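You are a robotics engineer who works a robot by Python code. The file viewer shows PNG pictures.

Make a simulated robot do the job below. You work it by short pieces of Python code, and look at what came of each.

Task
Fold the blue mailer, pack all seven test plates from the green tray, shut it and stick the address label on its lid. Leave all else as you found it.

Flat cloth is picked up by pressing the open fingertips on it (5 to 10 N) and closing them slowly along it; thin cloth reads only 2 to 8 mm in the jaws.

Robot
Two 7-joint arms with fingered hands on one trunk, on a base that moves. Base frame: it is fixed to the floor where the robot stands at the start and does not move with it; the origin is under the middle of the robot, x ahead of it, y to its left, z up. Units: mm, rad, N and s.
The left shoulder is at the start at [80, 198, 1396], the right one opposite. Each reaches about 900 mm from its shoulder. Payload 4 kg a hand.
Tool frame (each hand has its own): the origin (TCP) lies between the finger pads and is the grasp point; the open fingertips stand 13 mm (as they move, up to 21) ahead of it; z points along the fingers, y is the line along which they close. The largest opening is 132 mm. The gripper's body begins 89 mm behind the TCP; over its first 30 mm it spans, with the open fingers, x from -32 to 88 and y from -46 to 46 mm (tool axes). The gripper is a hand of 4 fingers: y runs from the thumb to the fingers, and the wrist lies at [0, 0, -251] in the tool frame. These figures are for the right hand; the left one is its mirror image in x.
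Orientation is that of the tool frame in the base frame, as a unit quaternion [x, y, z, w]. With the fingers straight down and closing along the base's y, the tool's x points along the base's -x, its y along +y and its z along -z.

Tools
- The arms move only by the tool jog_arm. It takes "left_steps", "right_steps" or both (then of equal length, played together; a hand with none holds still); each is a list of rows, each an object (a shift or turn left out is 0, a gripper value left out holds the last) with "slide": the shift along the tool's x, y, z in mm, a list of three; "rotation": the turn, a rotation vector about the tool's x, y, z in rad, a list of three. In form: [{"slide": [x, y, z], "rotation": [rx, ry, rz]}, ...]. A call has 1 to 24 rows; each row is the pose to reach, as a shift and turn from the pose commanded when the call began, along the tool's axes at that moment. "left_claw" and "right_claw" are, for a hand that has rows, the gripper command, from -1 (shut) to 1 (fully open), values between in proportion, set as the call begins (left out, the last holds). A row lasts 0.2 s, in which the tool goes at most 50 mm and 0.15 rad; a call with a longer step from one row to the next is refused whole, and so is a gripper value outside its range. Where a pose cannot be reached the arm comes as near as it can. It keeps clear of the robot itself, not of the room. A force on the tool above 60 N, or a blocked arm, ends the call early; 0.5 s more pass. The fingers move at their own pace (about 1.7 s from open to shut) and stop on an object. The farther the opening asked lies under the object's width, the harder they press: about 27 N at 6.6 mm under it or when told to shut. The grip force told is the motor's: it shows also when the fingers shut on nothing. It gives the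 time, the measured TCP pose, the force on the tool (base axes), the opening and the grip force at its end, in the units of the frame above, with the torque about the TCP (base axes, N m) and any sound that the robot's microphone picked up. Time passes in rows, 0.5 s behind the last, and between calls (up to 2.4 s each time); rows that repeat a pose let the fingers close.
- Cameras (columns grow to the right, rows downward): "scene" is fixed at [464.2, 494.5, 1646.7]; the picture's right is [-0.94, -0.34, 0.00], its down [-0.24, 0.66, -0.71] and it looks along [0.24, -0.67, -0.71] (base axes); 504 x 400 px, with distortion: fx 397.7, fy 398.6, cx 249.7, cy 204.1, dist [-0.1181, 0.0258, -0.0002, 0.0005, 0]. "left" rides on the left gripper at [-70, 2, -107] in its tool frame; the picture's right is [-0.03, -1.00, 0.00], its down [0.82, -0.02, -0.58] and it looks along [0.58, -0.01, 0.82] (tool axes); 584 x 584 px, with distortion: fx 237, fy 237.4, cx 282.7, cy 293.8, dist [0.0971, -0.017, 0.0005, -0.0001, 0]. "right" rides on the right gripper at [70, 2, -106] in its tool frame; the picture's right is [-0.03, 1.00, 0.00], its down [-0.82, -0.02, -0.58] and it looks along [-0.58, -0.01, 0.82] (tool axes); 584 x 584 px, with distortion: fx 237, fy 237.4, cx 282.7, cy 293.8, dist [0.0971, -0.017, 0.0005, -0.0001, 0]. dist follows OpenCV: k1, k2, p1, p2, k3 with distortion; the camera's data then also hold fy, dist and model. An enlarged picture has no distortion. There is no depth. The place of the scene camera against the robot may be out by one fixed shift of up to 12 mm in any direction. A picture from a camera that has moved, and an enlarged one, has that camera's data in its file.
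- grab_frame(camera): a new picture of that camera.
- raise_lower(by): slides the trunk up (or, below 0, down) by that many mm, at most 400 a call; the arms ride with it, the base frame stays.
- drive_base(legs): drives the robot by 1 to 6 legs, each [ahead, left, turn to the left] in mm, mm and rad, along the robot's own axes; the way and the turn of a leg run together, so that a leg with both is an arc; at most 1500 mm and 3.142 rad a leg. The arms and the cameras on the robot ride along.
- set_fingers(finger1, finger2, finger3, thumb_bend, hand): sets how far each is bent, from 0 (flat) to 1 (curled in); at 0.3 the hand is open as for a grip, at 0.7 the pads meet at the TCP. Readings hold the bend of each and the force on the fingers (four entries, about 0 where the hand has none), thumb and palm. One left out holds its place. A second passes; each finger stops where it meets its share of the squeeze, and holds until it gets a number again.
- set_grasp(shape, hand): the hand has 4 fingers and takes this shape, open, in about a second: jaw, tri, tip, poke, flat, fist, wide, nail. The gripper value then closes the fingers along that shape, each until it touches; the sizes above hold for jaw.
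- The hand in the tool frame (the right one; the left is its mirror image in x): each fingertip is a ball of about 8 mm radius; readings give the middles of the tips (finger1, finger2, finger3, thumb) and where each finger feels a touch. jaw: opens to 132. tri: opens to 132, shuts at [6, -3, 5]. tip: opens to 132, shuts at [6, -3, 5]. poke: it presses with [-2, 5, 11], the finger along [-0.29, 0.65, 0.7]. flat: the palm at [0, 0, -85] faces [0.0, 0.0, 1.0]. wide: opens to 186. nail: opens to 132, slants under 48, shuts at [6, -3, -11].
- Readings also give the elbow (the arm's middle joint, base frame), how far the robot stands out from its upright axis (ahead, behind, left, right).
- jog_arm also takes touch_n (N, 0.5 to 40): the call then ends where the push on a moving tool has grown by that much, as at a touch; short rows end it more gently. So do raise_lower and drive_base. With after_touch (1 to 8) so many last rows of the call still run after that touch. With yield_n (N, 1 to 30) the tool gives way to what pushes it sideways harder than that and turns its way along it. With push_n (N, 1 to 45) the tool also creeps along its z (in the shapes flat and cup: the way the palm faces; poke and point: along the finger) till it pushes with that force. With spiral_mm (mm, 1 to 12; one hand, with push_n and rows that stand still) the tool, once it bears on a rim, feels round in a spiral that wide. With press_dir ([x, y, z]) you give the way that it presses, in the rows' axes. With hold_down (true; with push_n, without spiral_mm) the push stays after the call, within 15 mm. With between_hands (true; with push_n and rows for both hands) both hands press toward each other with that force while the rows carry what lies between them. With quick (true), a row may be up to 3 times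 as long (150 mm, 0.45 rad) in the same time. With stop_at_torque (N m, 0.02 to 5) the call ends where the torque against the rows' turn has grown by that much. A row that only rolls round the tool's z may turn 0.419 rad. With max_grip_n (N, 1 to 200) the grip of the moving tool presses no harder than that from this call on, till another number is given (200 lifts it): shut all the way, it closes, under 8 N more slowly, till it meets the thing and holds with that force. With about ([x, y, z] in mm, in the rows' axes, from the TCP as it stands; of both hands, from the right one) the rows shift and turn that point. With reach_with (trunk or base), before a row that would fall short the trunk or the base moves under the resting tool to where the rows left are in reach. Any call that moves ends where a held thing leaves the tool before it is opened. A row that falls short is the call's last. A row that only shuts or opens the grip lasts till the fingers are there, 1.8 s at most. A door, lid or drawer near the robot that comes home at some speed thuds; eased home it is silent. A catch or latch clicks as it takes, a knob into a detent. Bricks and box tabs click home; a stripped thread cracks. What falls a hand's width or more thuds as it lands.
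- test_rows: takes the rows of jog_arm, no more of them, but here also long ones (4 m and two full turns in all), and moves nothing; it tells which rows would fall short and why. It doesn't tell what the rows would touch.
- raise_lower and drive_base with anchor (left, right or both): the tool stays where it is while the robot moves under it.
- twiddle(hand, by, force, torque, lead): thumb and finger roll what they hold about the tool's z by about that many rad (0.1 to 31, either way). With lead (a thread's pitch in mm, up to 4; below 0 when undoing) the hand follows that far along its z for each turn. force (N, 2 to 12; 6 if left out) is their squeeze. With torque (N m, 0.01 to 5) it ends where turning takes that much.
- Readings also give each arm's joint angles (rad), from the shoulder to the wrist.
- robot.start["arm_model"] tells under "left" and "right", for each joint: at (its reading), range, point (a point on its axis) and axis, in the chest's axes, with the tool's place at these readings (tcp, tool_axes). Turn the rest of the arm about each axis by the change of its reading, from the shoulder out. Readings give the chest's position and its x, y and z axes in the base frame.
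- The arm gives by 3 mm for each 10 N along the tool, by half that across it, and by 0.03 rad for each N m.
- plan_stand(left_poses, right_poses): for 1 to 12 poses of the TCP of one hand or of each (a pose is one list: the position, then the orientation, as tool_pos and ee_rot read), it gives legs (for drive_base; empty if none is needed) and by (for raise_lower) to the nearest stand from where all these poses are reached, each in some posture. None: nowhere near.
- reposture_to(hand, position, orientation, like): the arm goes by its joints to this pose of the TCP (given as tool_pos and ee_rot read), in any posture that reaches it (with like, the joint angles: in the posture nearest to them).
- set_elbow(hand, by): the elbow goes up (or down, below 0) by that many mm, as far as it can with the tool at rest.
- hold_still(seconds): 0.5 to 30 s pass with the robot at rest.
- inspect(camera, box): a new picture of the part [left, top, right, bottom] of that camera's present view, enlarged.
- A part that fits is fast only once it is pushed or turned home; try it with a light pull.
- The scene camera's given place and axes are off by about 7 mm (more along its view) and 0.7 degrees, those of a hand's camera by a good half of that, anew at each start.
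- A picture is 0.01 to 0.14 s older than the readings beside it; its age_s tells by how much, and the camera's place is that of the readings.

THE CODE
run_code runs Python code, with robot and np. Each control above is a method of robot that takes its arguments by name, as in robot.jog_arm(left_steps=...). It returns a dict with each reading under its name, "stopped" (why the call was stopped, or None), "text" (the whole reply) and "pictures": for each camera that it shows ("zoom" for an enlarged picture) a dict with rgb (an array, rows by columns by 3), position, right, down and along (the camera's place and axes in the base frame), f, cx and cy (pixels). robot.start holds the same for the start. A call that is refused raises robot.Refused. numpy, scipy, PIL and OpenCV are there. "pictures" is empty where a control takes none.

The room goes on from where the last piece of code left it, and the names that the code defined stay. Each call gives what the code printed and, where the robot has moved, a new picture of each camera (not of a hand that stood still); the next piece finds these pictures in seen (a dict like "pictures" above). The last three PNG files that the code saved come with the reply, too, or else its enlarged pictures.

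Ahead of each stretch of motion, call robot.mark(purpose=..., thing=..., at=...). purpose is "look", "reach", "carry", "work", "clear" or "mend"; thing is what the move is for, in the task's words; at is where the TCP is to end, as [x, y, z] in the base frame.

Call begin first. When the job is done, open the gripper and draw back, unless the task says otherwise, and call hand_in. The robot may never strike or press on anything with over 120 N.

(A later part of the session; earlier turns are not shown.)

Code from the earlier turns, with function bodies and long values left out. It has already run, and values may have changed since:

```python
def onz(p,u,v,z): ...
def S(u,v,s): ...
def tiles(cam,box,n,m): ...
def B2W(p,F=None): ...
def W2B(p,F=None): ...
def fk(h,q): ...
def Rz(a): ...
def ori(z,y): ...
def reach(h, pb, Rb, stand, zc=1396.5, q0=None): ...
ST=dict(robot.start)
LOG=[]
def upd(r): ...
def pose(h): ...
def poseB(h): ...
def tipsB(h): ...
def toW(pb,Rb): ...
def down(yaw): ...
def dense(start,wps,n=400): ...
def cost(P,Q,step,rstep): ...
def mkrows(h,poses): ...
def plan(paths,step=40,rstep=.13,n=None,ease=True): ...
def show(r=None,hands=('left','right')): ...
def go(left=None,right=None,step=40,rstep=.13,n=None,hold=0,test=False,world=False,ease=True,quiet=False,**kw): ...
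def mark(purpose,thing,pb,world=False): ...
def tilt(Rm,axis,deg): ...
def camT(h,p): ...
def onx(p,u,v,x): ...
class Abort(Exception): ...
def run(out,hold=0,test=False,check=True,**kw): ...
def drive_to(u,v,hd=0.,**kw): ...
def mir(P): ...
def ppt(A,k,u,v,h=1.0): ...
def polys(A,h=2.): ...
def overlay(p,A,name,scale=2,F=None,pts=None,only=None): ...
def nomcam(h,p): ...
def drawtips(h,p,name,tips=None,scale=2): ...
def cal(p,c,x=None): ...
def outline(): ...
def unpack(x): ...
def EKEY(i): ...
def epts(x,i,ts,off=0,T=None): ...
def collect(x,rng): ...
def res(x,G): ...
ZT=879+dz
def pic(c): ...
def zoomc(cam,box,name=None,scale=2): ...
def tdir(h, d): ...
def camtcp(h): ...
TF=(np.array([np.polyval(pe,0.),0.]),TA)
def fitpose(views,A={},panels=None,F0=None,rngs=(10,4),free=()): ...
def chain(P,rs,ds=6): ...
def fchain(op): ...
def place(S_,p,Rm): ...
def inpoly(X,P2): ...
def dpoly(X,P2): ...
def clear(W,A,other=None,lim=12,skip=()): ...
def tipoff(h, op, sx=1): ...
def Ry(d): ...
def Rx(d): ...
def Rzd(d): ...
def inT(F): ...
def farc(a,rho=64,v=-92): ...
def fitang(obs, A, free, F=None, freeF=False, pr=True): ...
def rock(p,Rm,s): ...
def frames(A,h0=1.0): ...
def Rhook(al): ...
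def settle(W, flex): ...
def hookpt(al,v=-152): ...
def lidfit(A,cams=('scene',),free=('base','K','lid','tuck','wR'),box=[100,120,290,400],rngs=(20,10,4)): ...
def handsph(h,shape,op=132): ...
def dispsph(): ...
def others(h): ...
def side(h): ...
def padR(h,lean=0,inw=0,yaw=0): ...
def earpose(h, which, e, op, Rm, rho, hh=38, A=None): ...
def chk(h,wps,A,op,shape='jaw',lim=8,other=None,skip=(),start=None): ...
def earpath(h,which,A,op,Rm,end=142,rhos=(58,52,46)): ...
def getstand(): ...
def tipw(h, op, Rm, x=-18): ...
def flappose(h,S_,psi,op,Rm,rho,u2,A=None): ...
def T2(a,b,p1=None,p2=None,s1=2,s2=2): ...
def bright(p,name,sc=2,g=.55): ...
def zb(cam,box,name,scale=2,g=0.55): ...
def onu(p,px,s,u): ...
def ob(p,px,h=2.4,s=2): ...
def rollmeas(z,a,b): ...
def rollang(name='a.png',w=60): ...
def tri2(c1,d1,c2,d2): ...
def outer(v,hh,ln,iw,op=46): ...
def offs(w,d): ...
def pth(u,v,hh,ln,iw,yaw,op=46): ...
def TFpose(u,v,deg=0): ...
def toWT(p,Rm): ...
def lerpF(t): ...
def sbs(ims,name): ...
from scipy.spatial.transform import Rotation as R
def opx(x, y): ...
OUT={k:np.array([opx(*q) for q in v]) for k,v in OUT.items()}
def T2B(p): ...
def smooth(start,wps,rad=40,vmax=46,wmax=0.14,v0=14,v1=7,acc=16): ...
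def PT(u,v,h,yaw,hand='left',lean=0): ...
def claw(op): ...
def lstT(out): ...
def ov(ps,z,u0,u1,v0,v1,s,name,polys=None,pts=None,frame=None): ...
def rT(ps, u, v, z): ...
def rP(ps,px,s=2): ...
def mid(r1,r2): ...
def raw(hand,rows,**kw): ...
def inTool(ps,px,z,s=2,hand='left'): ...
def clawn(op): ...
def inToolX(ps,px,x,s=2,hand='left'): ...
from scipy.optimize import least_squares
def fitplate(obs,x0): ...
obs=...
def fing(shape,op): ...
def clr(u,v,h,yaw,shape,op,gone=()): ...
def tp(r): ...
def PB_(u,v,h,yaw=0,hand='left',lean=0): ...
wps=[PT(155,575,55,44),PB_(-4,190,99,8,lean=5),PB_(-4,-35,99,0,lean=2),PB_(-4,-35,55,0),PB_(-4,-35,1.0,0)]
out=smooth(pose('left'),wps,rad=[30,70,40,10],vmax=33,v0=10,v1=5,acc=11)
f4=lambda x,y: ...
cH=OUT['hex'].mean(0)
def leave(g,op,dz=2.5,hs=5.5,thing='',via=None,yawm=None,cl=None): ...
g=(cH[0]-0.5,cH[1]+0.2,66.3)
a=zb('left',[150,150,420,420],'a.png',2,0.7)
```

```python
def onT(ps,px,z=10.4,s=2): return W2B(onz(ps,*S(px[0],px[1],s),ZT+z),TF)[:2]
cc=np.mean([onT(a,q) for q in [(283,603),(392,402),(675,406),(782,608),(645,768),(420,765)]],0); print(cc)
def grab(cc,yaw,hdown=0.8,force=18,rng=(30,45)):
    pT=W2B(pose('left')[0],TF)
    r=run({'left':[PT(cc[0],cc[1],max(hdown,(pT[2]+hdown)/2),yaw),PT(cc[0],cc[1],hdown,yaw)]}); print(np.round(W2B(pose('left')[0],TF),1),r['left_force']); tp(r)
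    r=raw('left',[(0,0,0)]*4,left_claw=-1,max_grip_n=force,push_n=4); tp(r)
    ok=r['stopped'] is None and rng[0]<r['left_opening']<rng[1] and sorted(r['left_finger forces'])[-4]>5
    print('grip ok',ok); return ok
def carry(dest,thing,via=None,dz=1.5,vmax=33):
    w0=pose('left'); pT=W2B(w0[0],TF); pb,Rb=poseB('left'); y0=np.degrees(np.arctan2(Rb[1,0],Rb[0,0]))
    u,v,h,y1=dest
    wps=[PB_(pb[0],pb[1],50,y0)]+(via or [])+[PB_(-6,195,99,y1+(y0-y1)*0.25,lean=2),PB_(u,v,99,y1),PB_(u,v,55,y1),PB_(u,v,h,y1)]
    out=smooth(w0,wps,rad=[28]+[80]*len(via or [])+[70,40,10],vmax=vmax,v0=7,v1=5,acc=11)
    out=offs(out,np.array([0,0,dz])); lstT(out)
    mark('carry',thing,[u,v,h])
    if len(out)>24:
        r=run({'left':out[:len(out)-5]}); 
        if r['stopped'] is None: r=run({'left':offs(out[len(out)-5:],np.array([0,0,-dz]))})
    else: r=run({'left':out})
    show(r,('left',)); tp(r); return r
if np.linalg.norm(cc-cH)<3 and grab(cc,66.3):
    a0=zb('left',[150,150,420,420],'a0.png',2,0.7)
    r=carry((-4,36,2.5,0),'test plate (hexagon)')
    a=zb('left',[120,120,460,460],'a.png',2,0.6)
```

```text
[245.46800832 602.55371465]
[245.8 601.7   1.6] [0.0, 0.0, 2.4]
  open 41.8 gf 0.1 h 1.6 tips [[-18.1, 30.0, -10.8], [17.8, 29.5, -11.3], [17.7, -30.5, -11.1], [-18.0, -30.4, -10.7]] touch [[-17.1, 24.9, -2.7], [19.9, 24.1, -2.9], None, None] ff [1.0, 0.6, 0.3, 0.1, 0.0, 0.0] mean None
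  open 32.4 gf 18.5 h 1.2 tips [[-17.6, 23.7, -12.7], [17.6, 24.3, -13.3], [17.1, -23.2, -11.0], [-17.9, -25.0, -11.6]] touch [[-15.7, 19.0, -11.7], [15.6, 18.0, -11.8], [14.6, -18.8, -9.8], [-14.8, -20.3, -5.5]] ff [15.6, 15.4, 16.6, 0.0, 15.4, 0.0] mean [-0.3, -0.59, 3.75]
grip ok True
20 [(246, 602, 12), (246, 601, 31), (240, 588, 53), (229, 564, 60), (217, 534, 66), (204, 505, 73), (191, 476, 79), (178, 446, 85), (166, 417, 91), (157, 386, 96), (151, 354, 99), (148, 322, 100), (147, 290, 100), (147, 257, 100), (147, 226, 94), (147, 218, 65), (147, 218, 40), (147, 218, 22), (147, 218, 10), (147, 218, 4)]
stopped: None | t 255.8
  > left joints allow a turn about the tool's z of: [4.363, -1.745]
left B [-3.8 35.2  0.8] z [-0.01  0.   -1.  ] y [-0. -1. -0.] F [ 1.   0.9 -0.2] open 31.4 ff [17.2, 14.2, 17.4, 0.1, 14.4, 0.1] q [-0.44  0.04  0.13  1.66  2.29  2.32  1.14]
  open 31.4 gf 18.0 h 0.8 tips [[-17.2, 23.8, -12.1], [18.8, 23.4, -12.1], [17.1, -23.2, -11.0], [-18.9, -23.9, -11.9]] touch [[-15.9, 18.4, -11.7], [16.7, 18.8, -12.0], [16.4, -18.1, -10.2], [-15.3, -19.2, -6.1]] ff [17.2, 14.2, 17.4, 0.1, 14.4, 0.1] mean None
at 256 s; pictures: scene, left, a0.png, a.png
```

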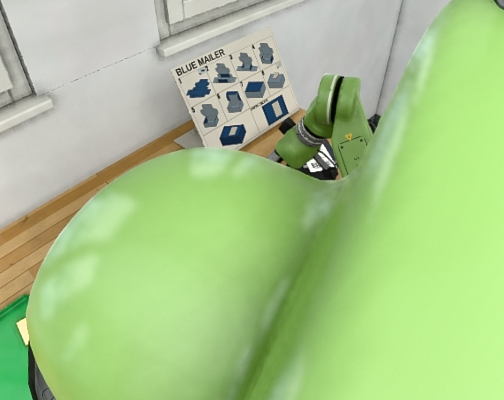

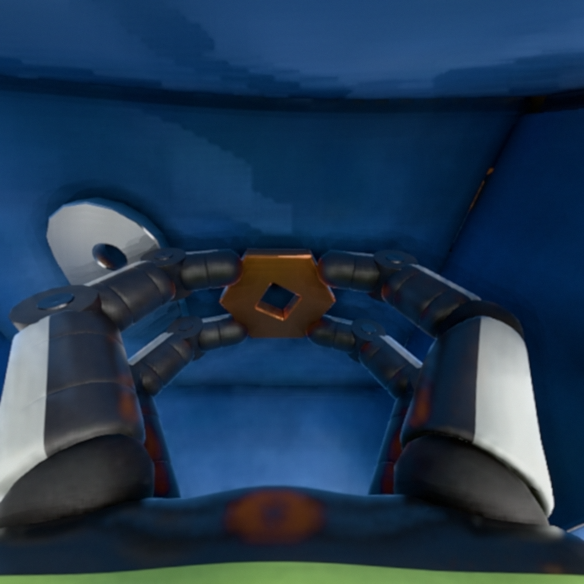

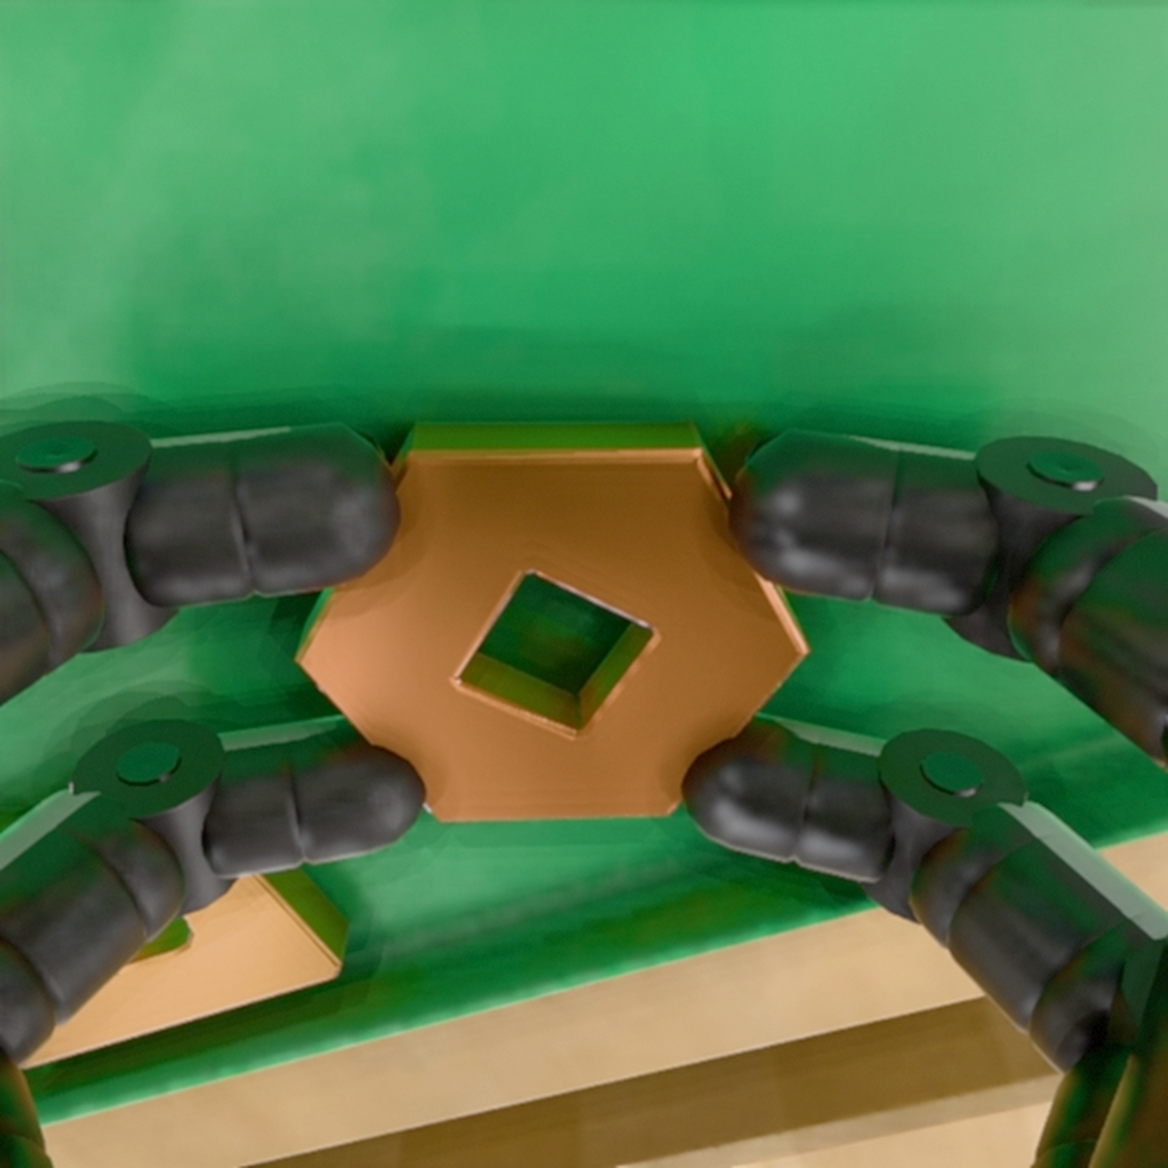

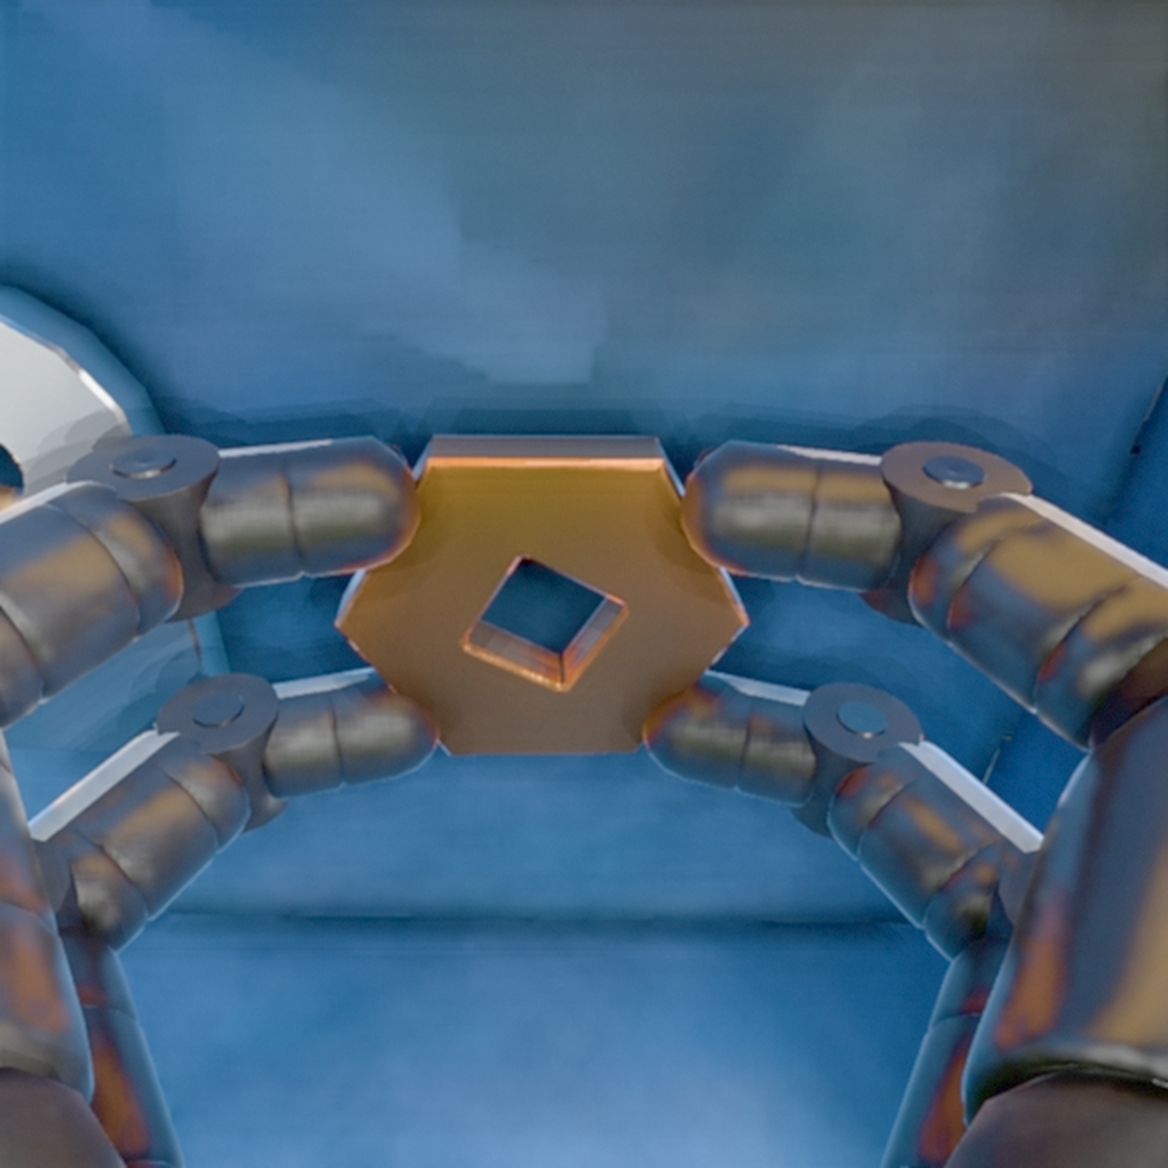

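```python
del OUT['hex']
def exitbox(op,dz=0,dn=0,yawto=None):
    w0=pose('left'); pb,Rb=poseB('left'); y0=np.degrees(np.arctan2(Rb[1,0],Rb[0,0]))
    wd=PB_(pb[0],pb[1],pb[2]-dn,y0)
    out=[wd]+smooth(wd,[PB_(pb[0],pb[1],106,y0),PB_(-8,150,108,y0 if yawto is None else yawto)],rad=[22],v0=10,v1=30)
    mark('clear','test plate in the mailer',[-8,150,108])
    r=run({'left':offs(out,np.array([0,0,dz]))},left_claw=clawn(op),max_grip_n=200); show(r,('left',)); return r
r=exitbox(44,dn=1.5,yawto=-20)
mark('mend','test plate (three holes)',T2B([164.5,450,50]))
out=smooth(pose('left'),[PT(150,440,100,-75),PT(164.5,450,52,-83)],rad=[40],v0=25,v1=8); lstT(out)
r=run({'left':out},left_claw=clawn(78)); show(r,('left',)); print(ST['left_fingertips'],ST['left_bend'])
pl=pic('left'); bright(pl,'l.png')
b=zb('left',[170,130,400,360],'b.png',2,0.7)
```

```text
stopped: None | t 257.9
  > left joints allow a turn about the tool's z of: [3.491, -2.967]
left B [-11.6 149.3 108.6] z [ 0.01 -0.   -1.  ] y [-0.34 -0.94 -0.  ] F [ 0.2  0.1 -0.2] open 43.3 ff [0.0, 0.0, 0.0, 0.1, 0.1, 0.0] q [-0.14 -0.39  0.88  1.56  1.9   2.8   0.1 ]
11 [(142, 338, 108), (143, 350, 107), (144, 366, 106), (145, 381, 105), (147, 397, 103), (148, 411, 102), (149, 421, 98), (151, 428, 94), (157, 444, 76), (162, 448, 60), (164, 450, 52)]
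stopped: None | t 260.5
  > left joints allow a turn about the tool's z of: [2.269, -4.189]
left B [  9.5 269.5  52.6] z [-0.  0. -1.] y [-0.99 -0.14  0.  ] F [0.  0.7 0.4] open 77.5 ff [0.1, 0.1, 0.1, 0.0, 0.0, 0.1] q [ 0.2  -0.35  0.9   1.31  2.26  2.35 -0.96]
[[-18.1, 46.9, 5.2], [18.3, 47.0, 5.1], [17.6, -46.6, 5.2], [-18.0, -47.0, 4.7]] [0.46, 0.46, 0.46, 0.47]
at 260 s; pictures: scene, left, l.png, b.png
```

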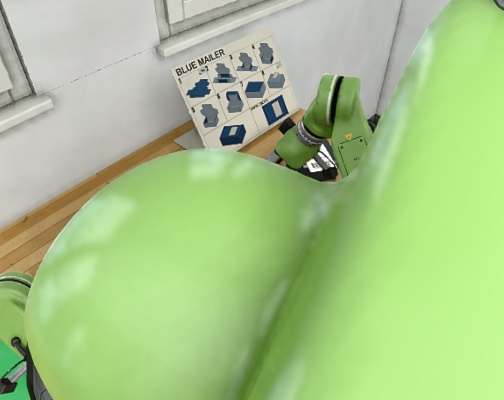

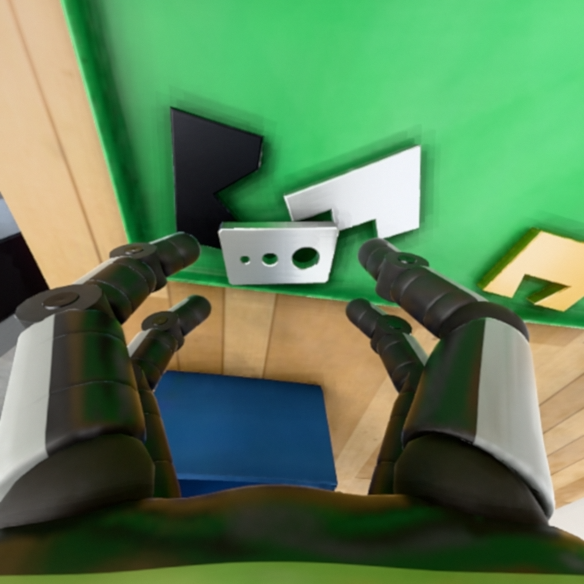

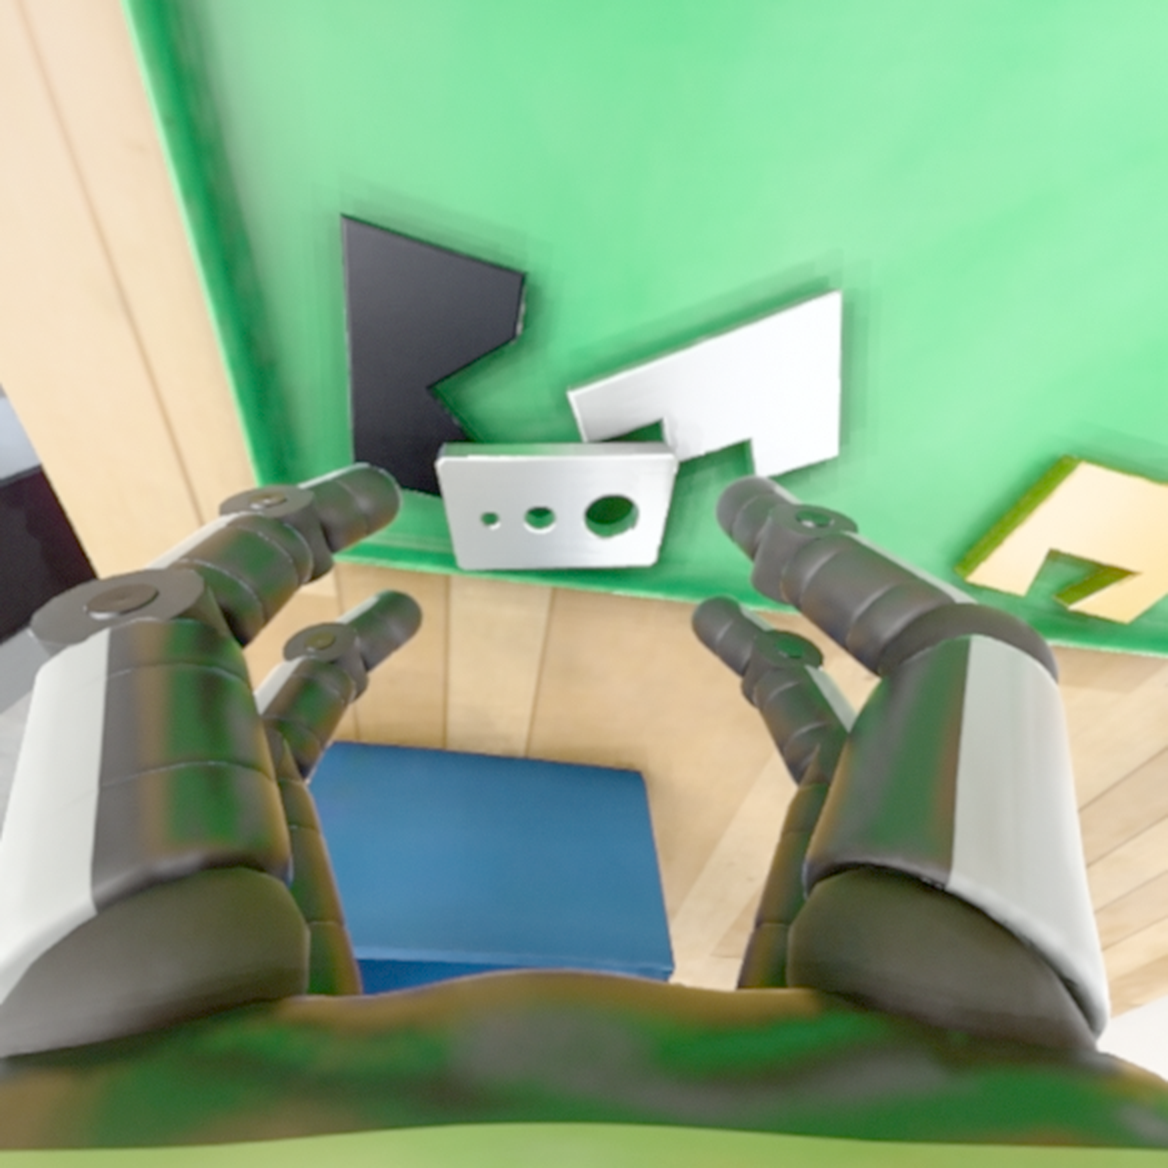

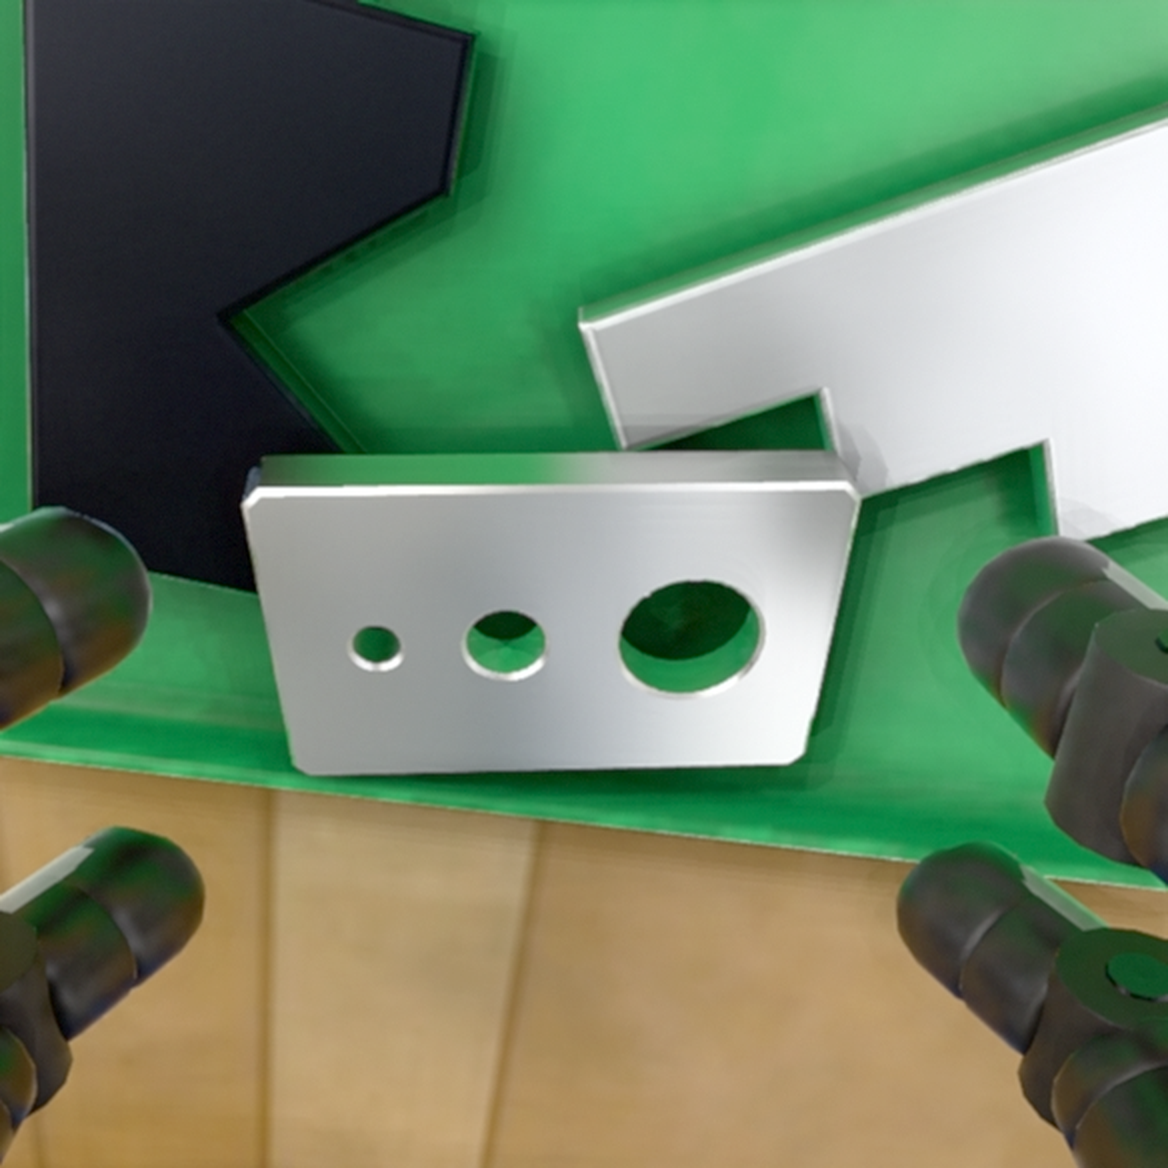

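```python
obs2=obs+[(b,(376,647),(-21.4,0,0)),(b,(506,645),(-5.5,0,0)),(b,(691,638),(17.5,0,0)),(b,(241,487),(-34.2,21.35,0)),(b,(863,481),(34.2,21.35,0)),(b,(803,766),(34.2,-21.35,0)),(b,(295,776),(-34.2,-21.35,0))]
x,e=fitplate(obs2,[164.5,450,17,7,5,5]); print(np.round(x,1),round(e,2))
Rp=R.from_euler('zyx',x[3:],degrees=True).as_matrix(); cp=x[:3]
for m in [(-34.2,-21.35,0),(-34.2,21.35,0),(34.2,21.35,0),(34.2,-21.35,0)]: print(np.round(Rp@np.array(m)+cp,1))
for (q1,q2) in [((374,479),(376,647)),((362,594),(506,645)),((209,366),(295,776)),((563,390),(241,487)),((196,822),(803,766))]:
    m=mid(rP(obs[0][0],q1),rP(b,q2)); print(np.round(m[0],1),round(m[1],1))
print('dark notch',mid(rP(obs[0][0],(658,348)),rP(b,(222,315))),'dark corner',mid(rP(obs[0][0],(807,566)),rP(b,(474,35))), 'step',mid(rP(obs[0][0],(600,637)),rP(b,(580,326))))
print('rim',[np.round(onT(b,q,15),1) for q in [(5,757),(600,826),(1160,888)]])
print('thick', [np.round(np.linalg.solve(np.c_[Rp[:,0],Rp[:,2],-(Rz(-TF[1])@rP(b,q)[1])], W2B(rP(b,q)[0],TF)-(cp+Rp[:,1]*21.35)),1) for q in [(540,453),(540,480)]])
```

```text
[165.7 450.8  16.8   7.4   4.3   8.5] 1.24
[134.6 425.1  15.3]
[129.1 466.9  22. ]
[196.7 476.4  18.3]
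[202.2 434.6  11.7]
[144.2 447.6  18.2] 0.3
[160.1 449.8  17.1] 0.4
[134.4 424.7  15. ] 0.3
[128.8 467.2  22.2] 0.0
[203.2 434.1  10.1] 0.5
dark notch (array([124.21325724, 481.64460648,   9.50087112]), np.float64(0.8507153317564377)) dark corner (array([149.0994964 , 512.51601009,   8.85149544]), np.float64(0.04260326103224051)) step (array([163.75953541, 486.82551034,   9.49979623]), np.float64(0.19716174269378436))
rim [array([ 95.6, 421.9]), array([176.5, 422.9]), array([258. , 424.5])]
thick [array([ -1.1,  -8. , 151. ]), array([ -1.2,  -1.5, 145.3])]
at 260 s; pictures: none, as the robot has not moved
```

```python
Rt=Rp@padR('left',0,0,-90)   # tool orientation in TF
print(np.round(Rt,2))
def tcp_for(d): return cp+Rp@np.array([0,0,-d])-Rt@np.array([18,0,5.])
for key,sx,sy in [('f1',-18,47),('f2',18,47),('f3',18,-47),('th',-18,-47)]: print(key,np.round(tcp_for(0)+Rt@np.array([sx,sy,5.]),1))
mark('mend','test plate (three holes)',T2B(tcp_for(0)))
out=smooth(pose('left'),[toWT(tcp_for(-18),Rt),toWT(tcp_for(-3),Rt)],rad=[8],v0=10,v1=4); lstT(out)
r=run({'left':out}); show(r,('left',)); print(np.round(W2B(pose('left')[0],TF)-tcp_for(-3),1)); tp(r)
a=zb('left',[150,170,420,420],'a.png',2,0.7)
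```

```text
[[ 0.13 -0.99 -0.07]
 [-0.98 -0.14  0.15]
 [-0.16  0.05 -0.99]]
f1 [114.5 479.5  24.9]
f2 [119.2 444.2  19.3]
f3 [212.1 457.3  14.3]
th [207.5 492.6  19.9]
5 [(165, 453, 51), (165, 459, 47), (165, 463, 42), (164, 466, 33), (164, 467, 27)]
stopped: None | t 261.8
  > left joints allow a turn about the tool's z of: [2.269, -4.014]
left B [  9.8 285.5  27.5] z [-0.07  0.14 -0.99] y [-0.99 -0.16  0.05] F [-0.1  0.2 -0.2] open 77.5 ff [0.1, 0.0, 0.0, 0.1, 0.0, 0.0] q [ 0.14 -0.28  0.83  1.22  2.16  2.28 -0.87]
[ 1.9 -0.5  0. ]
  open 77.5 gf 0.1 h 27.5 tips [[-18.1, 46.9, 5.2], [18.3, 47.0, 5.1], [17.6, -46.6, 5.2], [-18.0, -47.0, 4.7]] touch None ff [0.1, 0.0, 0.0, 0.1, 0.0, 0.0] mean None
at 262 s; pictures: scene, left, a.png
```

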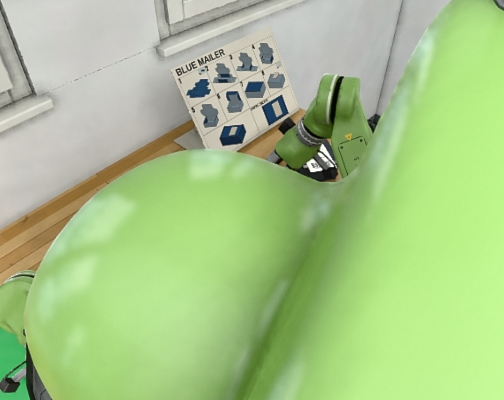

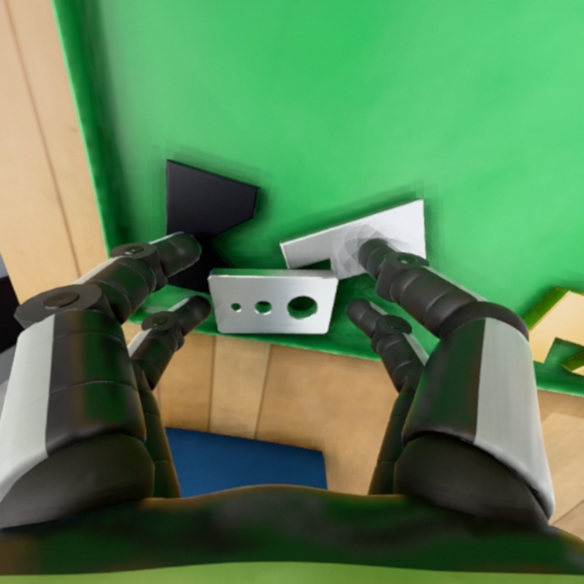

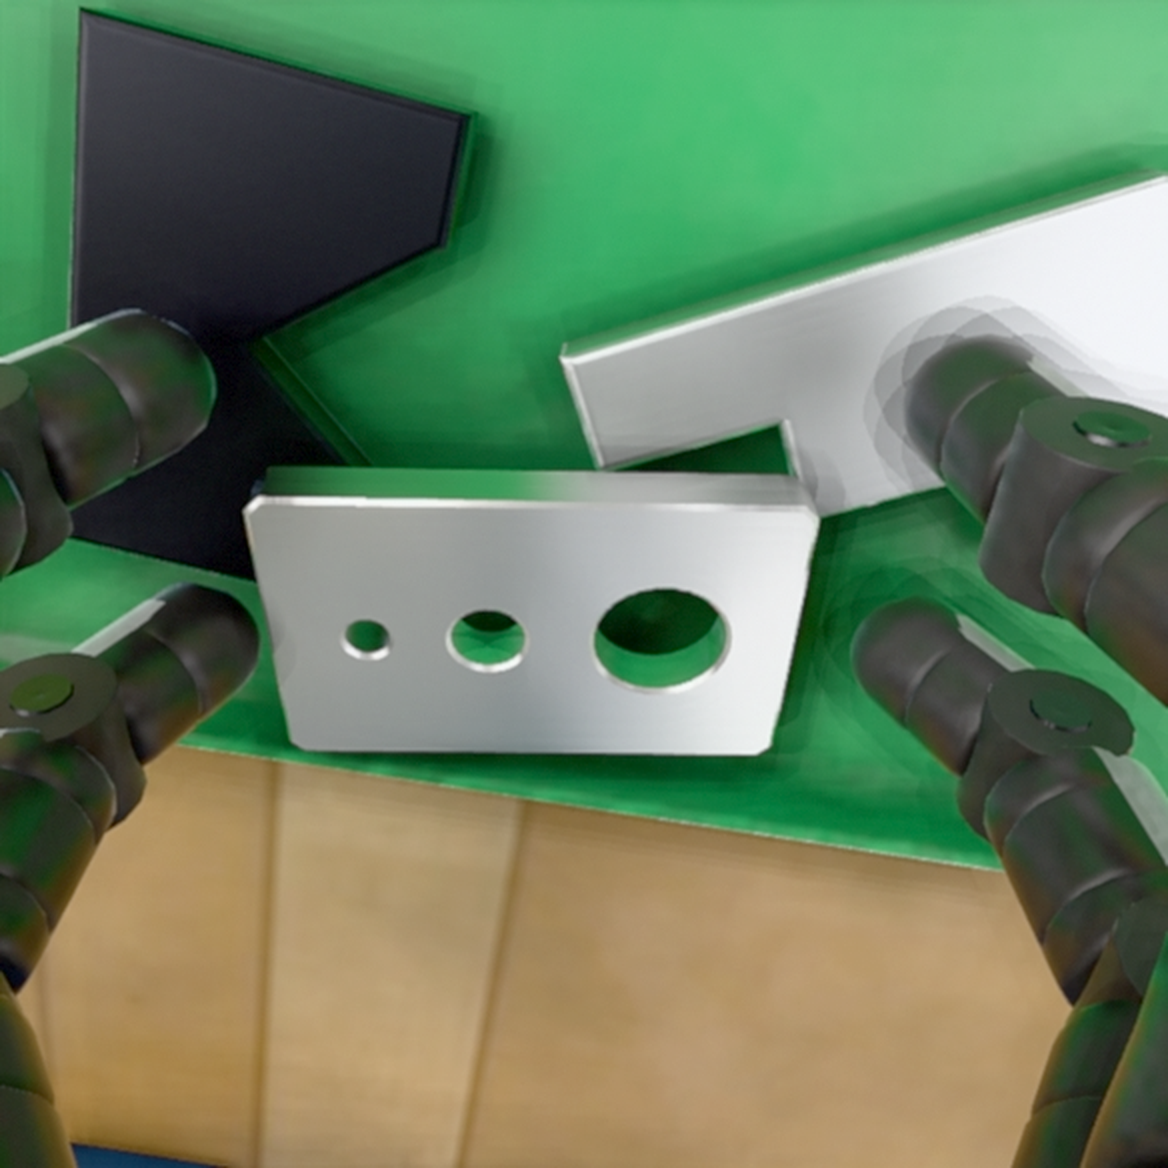

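```python
r=raw('left',[(0,2.5,2),(0,2.5,3.5),(0,2.5,3.5)]); print(np.round(W2B(pose('left')[0],TF)-tcp_for(0),1),r['left_force']); tp(r)
if np.linalg.norm(r['left_force'])<1.5:
    r=raw('left',[(0,0,0)]*2,push_n=2.5); print(np.round(W2B(pose('left')[0],TF)-tcp_for(0),1),r['left_force']); tp(r)
r=raw('left',[(0,0,0)]*4,left_claw=clawn(52),max_grip_n=14); print(r['stopped'],np.round(W2B(pose('left')[0],TF)-tcp_for(0),1),r['left_force']); tp(r)
a=zb('left',[150,170,420,420],'a.png',2,0.7)
```

```text
[ 1.7 -0.1 -0.4] [-0.7, -1.1, 3.0]
  open 77.6 gf 0.0 h 24.1 tips [[-18.1, 46.9, 5.2], [18.3, 47.0, 5.1], [17.6, -46.6, 5.2], [-18.0, -47.0, 4.7]] touch [None, None, None, [-13.1, -51.5, 12.7]] ff [0.0, 0.2, 0.1, 0.0, 3.5, 0.1] mean None
None [ 0.1  0.4 -0.3] [-0.2, 0.1, 0.1]
  open 51.3 gf 0.0 h 24.2 tips [[-18.5, 31.4, -7.7], [17.4, 34.6, -8.8], [17.8, -32.7, -10.3], [-18.3, -34.6, -7.7]] touch None ff [0.1, 0.0, 0.1, 0.0, 0.0, 0.0] mean [-0.28, -0.02, 1.44]
at 266 s; pictures: scene, left, a.png
```

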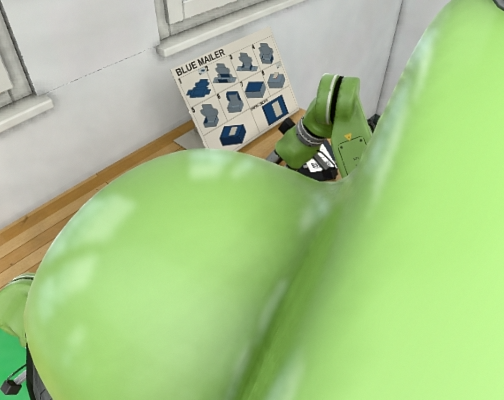

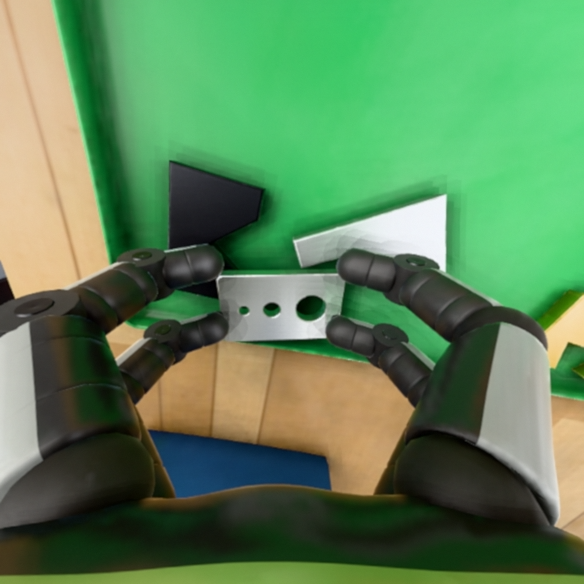

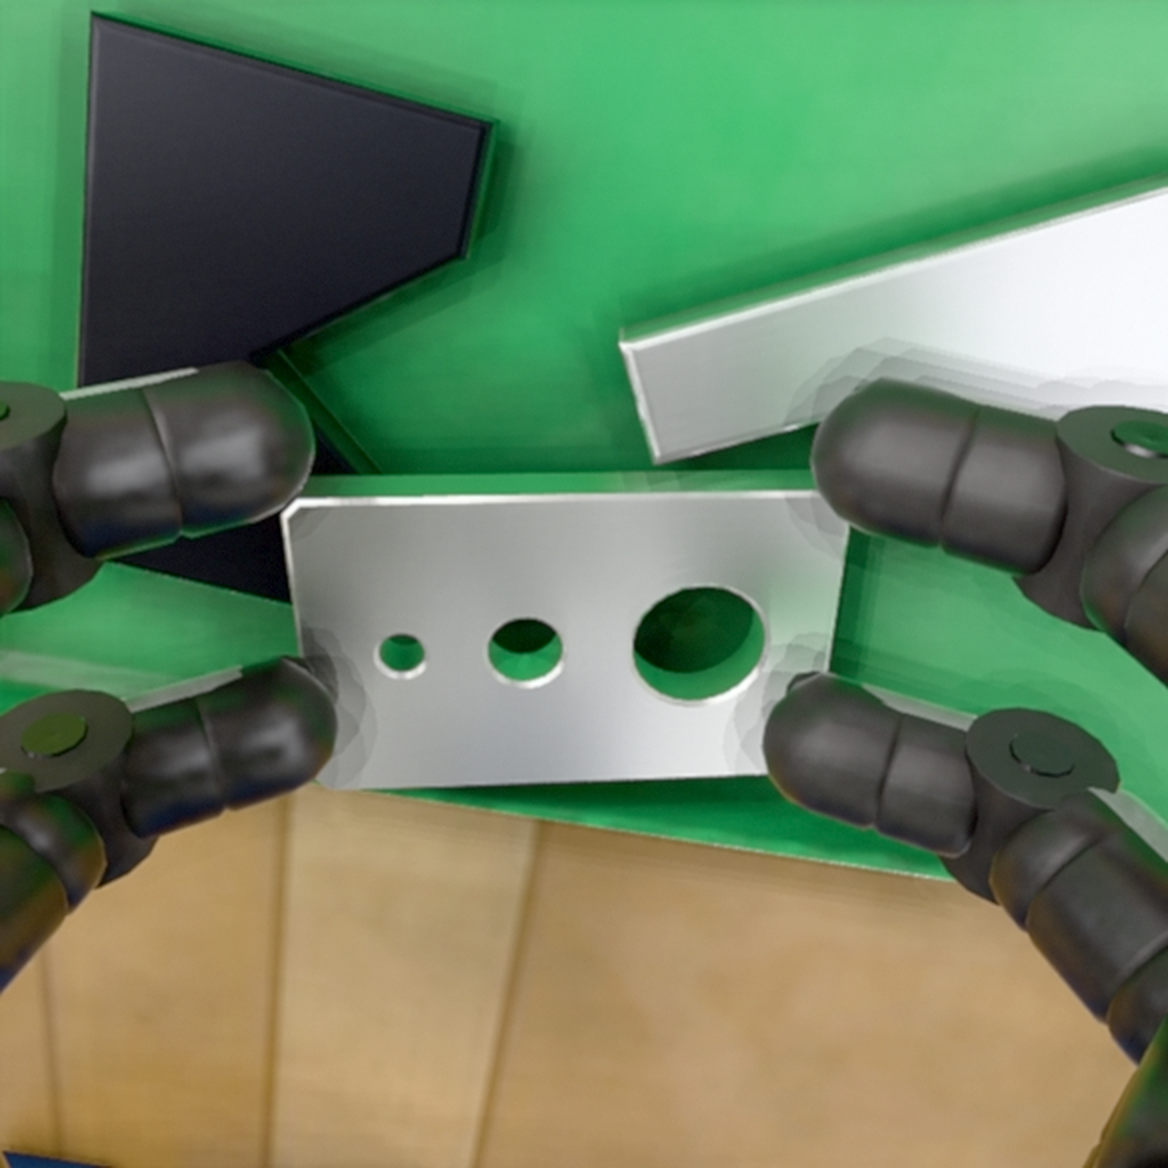

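```python
print([l for l in LOG[-1]['text'].split('\n') if 'heard' in l])
ob3=[(a,(401,655),(-21.4,0,0)),(a,(525,653),(-5.5,0,0)),(a,(700,646),(17.5,0,0)),(a,(280,499),(-34.2,21.35,0))]
def fit2(x0):
    def res(x):
        Rm=R.from_euler('zyx',x[3:],degrees=True).as_matrix(); e=[]
        for ps,px,m in ob3:
            X=B2W(Rm@np.array(m,float)+x[:3],TF); c_,d=rP(ps,px); e+=list(np.cross(X-c_,d))
        for px,axis,val in [((500,494),1,21.35),((800,491),1,21.35),((400,788),1,-21.35),((750,775),1,-21.35),((296,650),0,-34.2),((848,540),0,34.2),((832,668),0,34.2)]:
            c_,d=rP(a,px); c_=Rm.T@(W2B(c_,TF)-x[:3]); d=Rm.T@(Rz(-TF[1])@d); q=c_-d*c_[2]/d[2]; e.append(q[axis]-val)
        return e
    s=least_squares(res,x0); return s.x,np.abs(s.fun).max()
x,e=fit2([165,450,15,7,5,5]); print(np.round(x,1),round(e,2))
Rp=R.from_euler('zyx',x[3:],degrees=True).as_matrix(); cp=x[:3]
for m in [(-34.2,-21.35,0),(-34.2,21.35,0),(34.2,21.35,0),(34.2,-21.35,0)]: print(np.round(Rp@np.array(m)+cp,1))
PL8=[pic('left')]+[cal(t,'left') for t in tiles('left',[130,130,480,380],2,1)]
ov(PL8[1:],ZT+10,80,280,410,540,5,'o.png',OUT)
```

```text
[]
[1.678e+02 4.520e+02 1.720e+01 9.000e+00 6.500e+00 1.000e-01] 0.55
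[137.5 425.6  20.6]
[130.9 467.7  21.4]
[198.  478.5  13.8]
[204.7 436.3  12.9]
at 266 s; pictures: o.png
```

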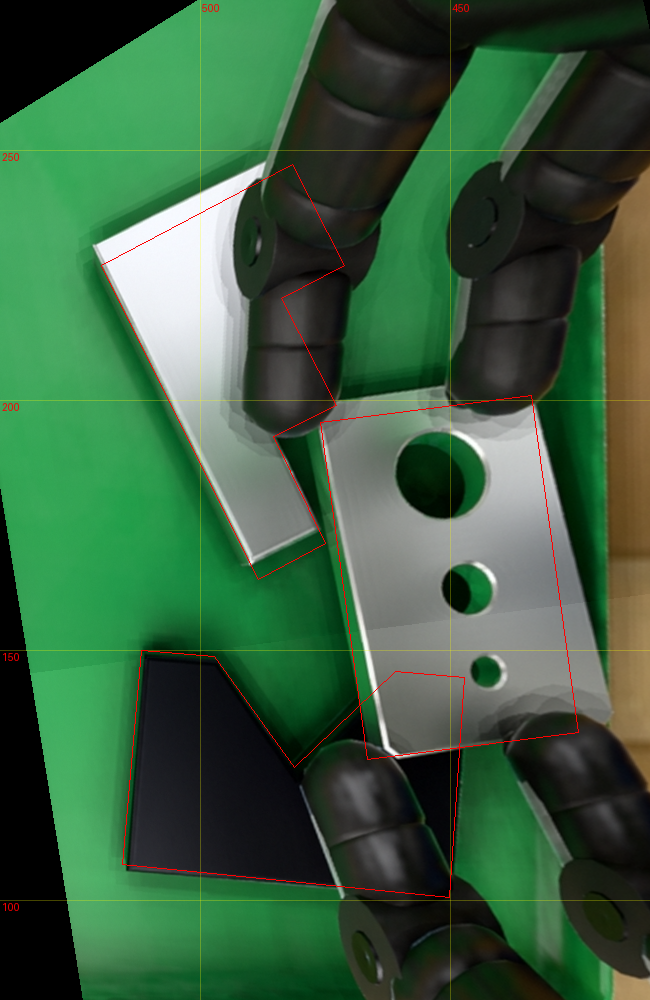

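```python
cp=cp+np.array([0,0,-0.7])
Rt=Rp@R.from_euler('x',10,degrees=True).as_matrix()@padR('left',0,0,-90)
def tcp_for(d,zt=4.0): return cp+Rp@np.array([0,0,-d])-Rt@np.array([18,0,zt])
for key,sx,sy in [('f1',-18,44),('f2',18,44),('f3',18,-44),('th',-18,-44)]: print(key,np.round(tcp_for(0)+Rt@np.array([sx,sy,4.]),1))
print(np.round(W2B(pose('left')[0],TF),1), np.round(tcp_for(0),1))
r=run({'left':[toWT(tcp_for(-9),Rt),toWT(tcp_for(-15),Rt)]}); show(r,('left',))
r=run({'left':[toWT(tcp_for(d),Rt) for d in (-15,-15,-15,-11,-7,-5)]},left_claw=clawn(73),max_grip_n=200); show(r,('left',)); print(np.round(W2B(pose('left')[0],TF)-tcp_for(-5),1)); tp(r)
a=zb('left',[150,170,420,420],'a.png',2,0.7)
```

```text
f1 [119.8 480.1  28.3]
f2 [124.6 445.1  21.4]
f3 [211.  458.9  11.5]
th [206.2 493.9  18.4]
[163.8 468.1  24.2] [165.9 468.8  23.8]
stopped: None | t 266.6
  > left joints allow a turn about the tool's z of: [2.269, -4.189]
left B [ 10.8 285.9  38.9] z [-0.14  0.17 -0.97] y [-0.98 -0.18  0.11] F [-0.4  0.2 -0.3] open 51.3 ff [0.0, 0.0, 0.0, 0.1, 0.1, 0.0] q [ 0.12 -0.25  0.88  1.13  2.04  2.4  -0.93]
stopped: None | t 268.1
  > left joints allow a turn about the tool's z of: [2.443, -4.189]
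left B [  9.8 288.9  28.8] z [-0.14  0.17 -0.97] y [-0.98 -0.18  0.11] F [-0.3  0.2 -0.2] open 72.6 ff [0.0, 0.1, 0.0, 0.0, 0.0, 0.1] q [ 0.12 -0.24  0.85  1.13  2.06  2.36 -0.9 ]
[-0.6  1.3  0. ]
  open 72.6 gf 0.1 h 28.8 tips [[-18.5, 43.9, 6.4], [17.8, 43.9, 5.1], [17.9, -45.3, 5.8], [-18.3, -44.5, 4.5]] touch None ff [0.0, 0.1, 0.0, 0.0, 0.0, 0.1] mean None
at 268 s; pictures: scene, left, a.png
```

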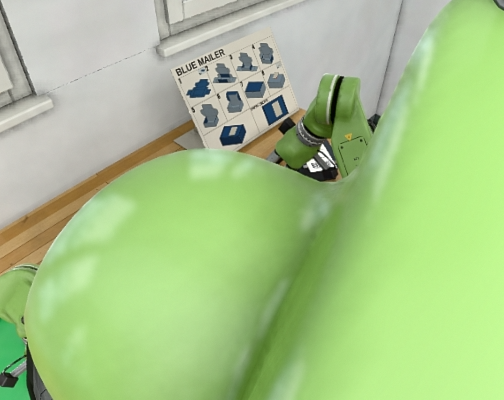

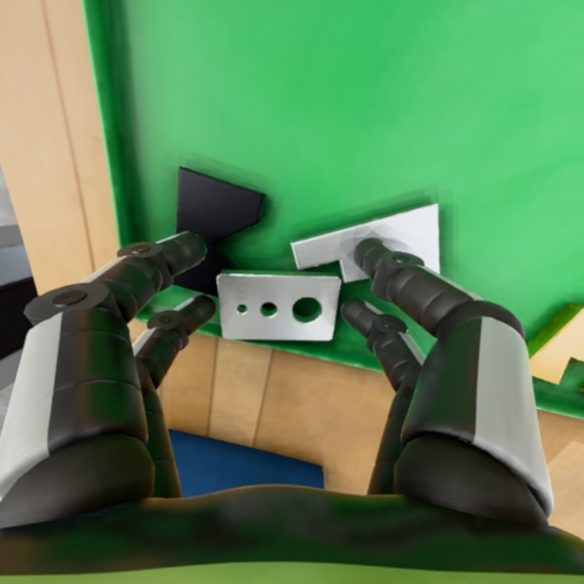

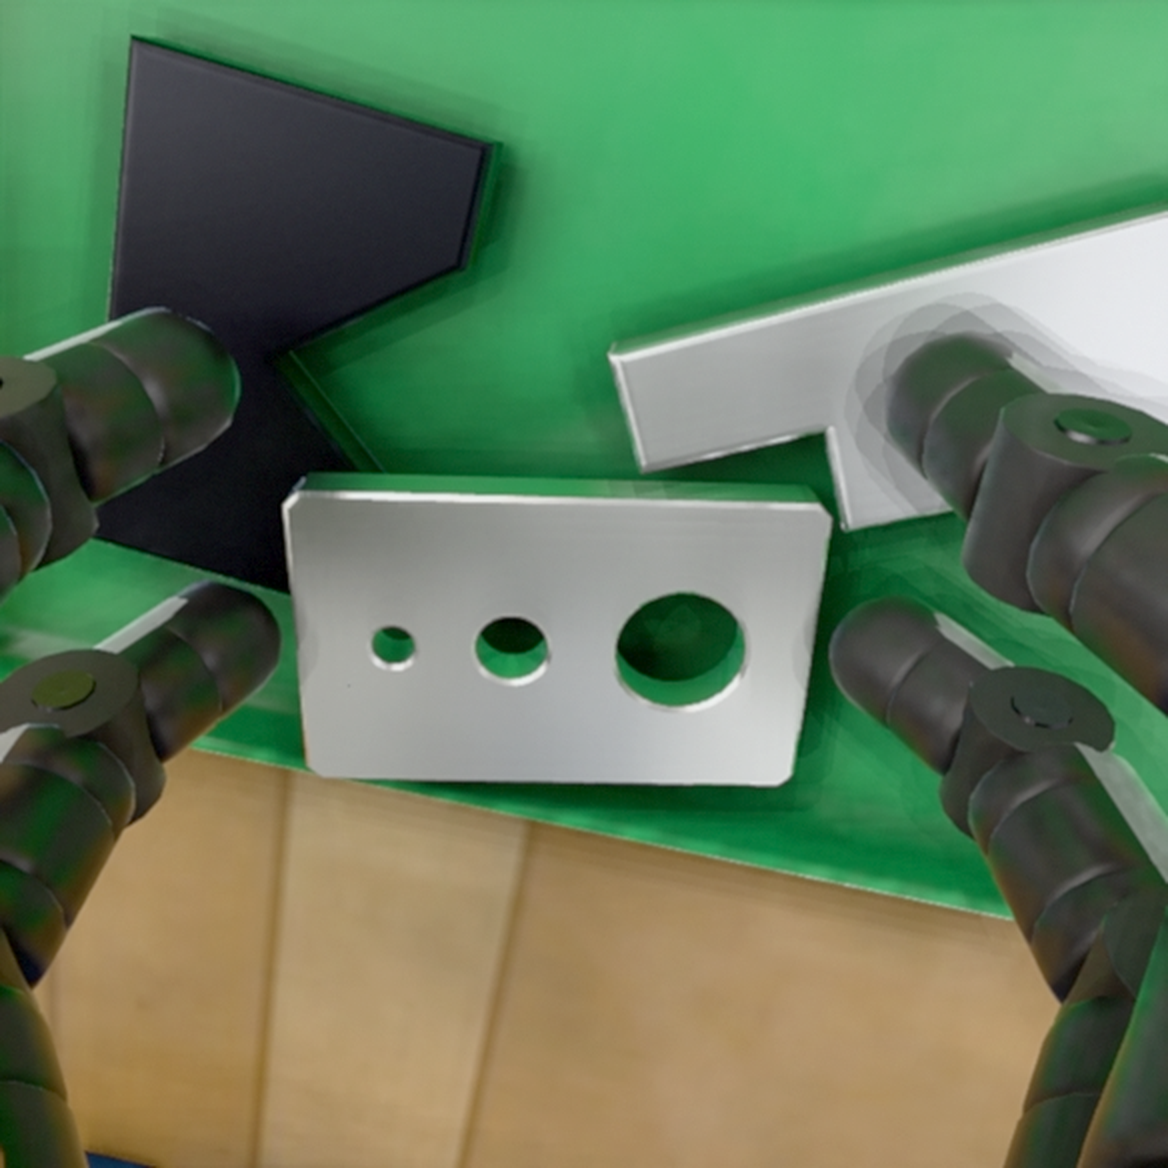

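```python
r=raw('left',[(0,0,2),(0,0,3),(0,0,3),(0,0,3)],push_n=6,max_grip_n=14); print(np.round(W2B(pose('left')[0],TF)-tcp_for(0),1),r['left_force']); tp(r)
r=robot.set_fingers(finger2=0.7,finger3=0.7,hand='left'); upd(r); print(r['stopped'],np.round(W2B(pose('left')[0],TF)-tcp_for(0),1),r['left_force'],r['left_bend']); tp(r)
a=zb('left',[150,170,420,420],'a.png',2,0.7)
```

```text
[0.2 2.2 3.5] [-1.2, 0.2, 7.2]
  open 72.7 gf 0.0 h 27.3 tips [[-18.5, 43.9, 6.4], [17.8, 43.9, 5.1], [17.8, -43.7, 5.0], [-17.0, -44.7, 5.3]] touch [None, None, [23.0, -46.0, 13.4], [-13.9, -47.8, 12.6]] ff [0.1, 0.0, 0.4, 0.1, 6.4, 0.0] mean [-0.12, -0.59, 7.57]
None [1.2 1.1 4.6] [-0.3, -0.6, 9.3] [0.48, 0.49, 0.5, 0.48]
  open 74.4 gf 5.7 h 28.4 tips [[-18.5, 43.9, 6.4], [17.5, 40.6, 8.8], [17.9, -41.1, 6.6], [-18.2, -44.9, 5.5]] touch [None, [19.0, 34.9, 8.6], [22.2, -39.5, 14.1], None] ff [0.0, 2.7, 9.2, 0.0, 0.0, 0.0] mean [-0.08, -0.31, 7.79]
at 270 s; pictures: scene, a.png
```

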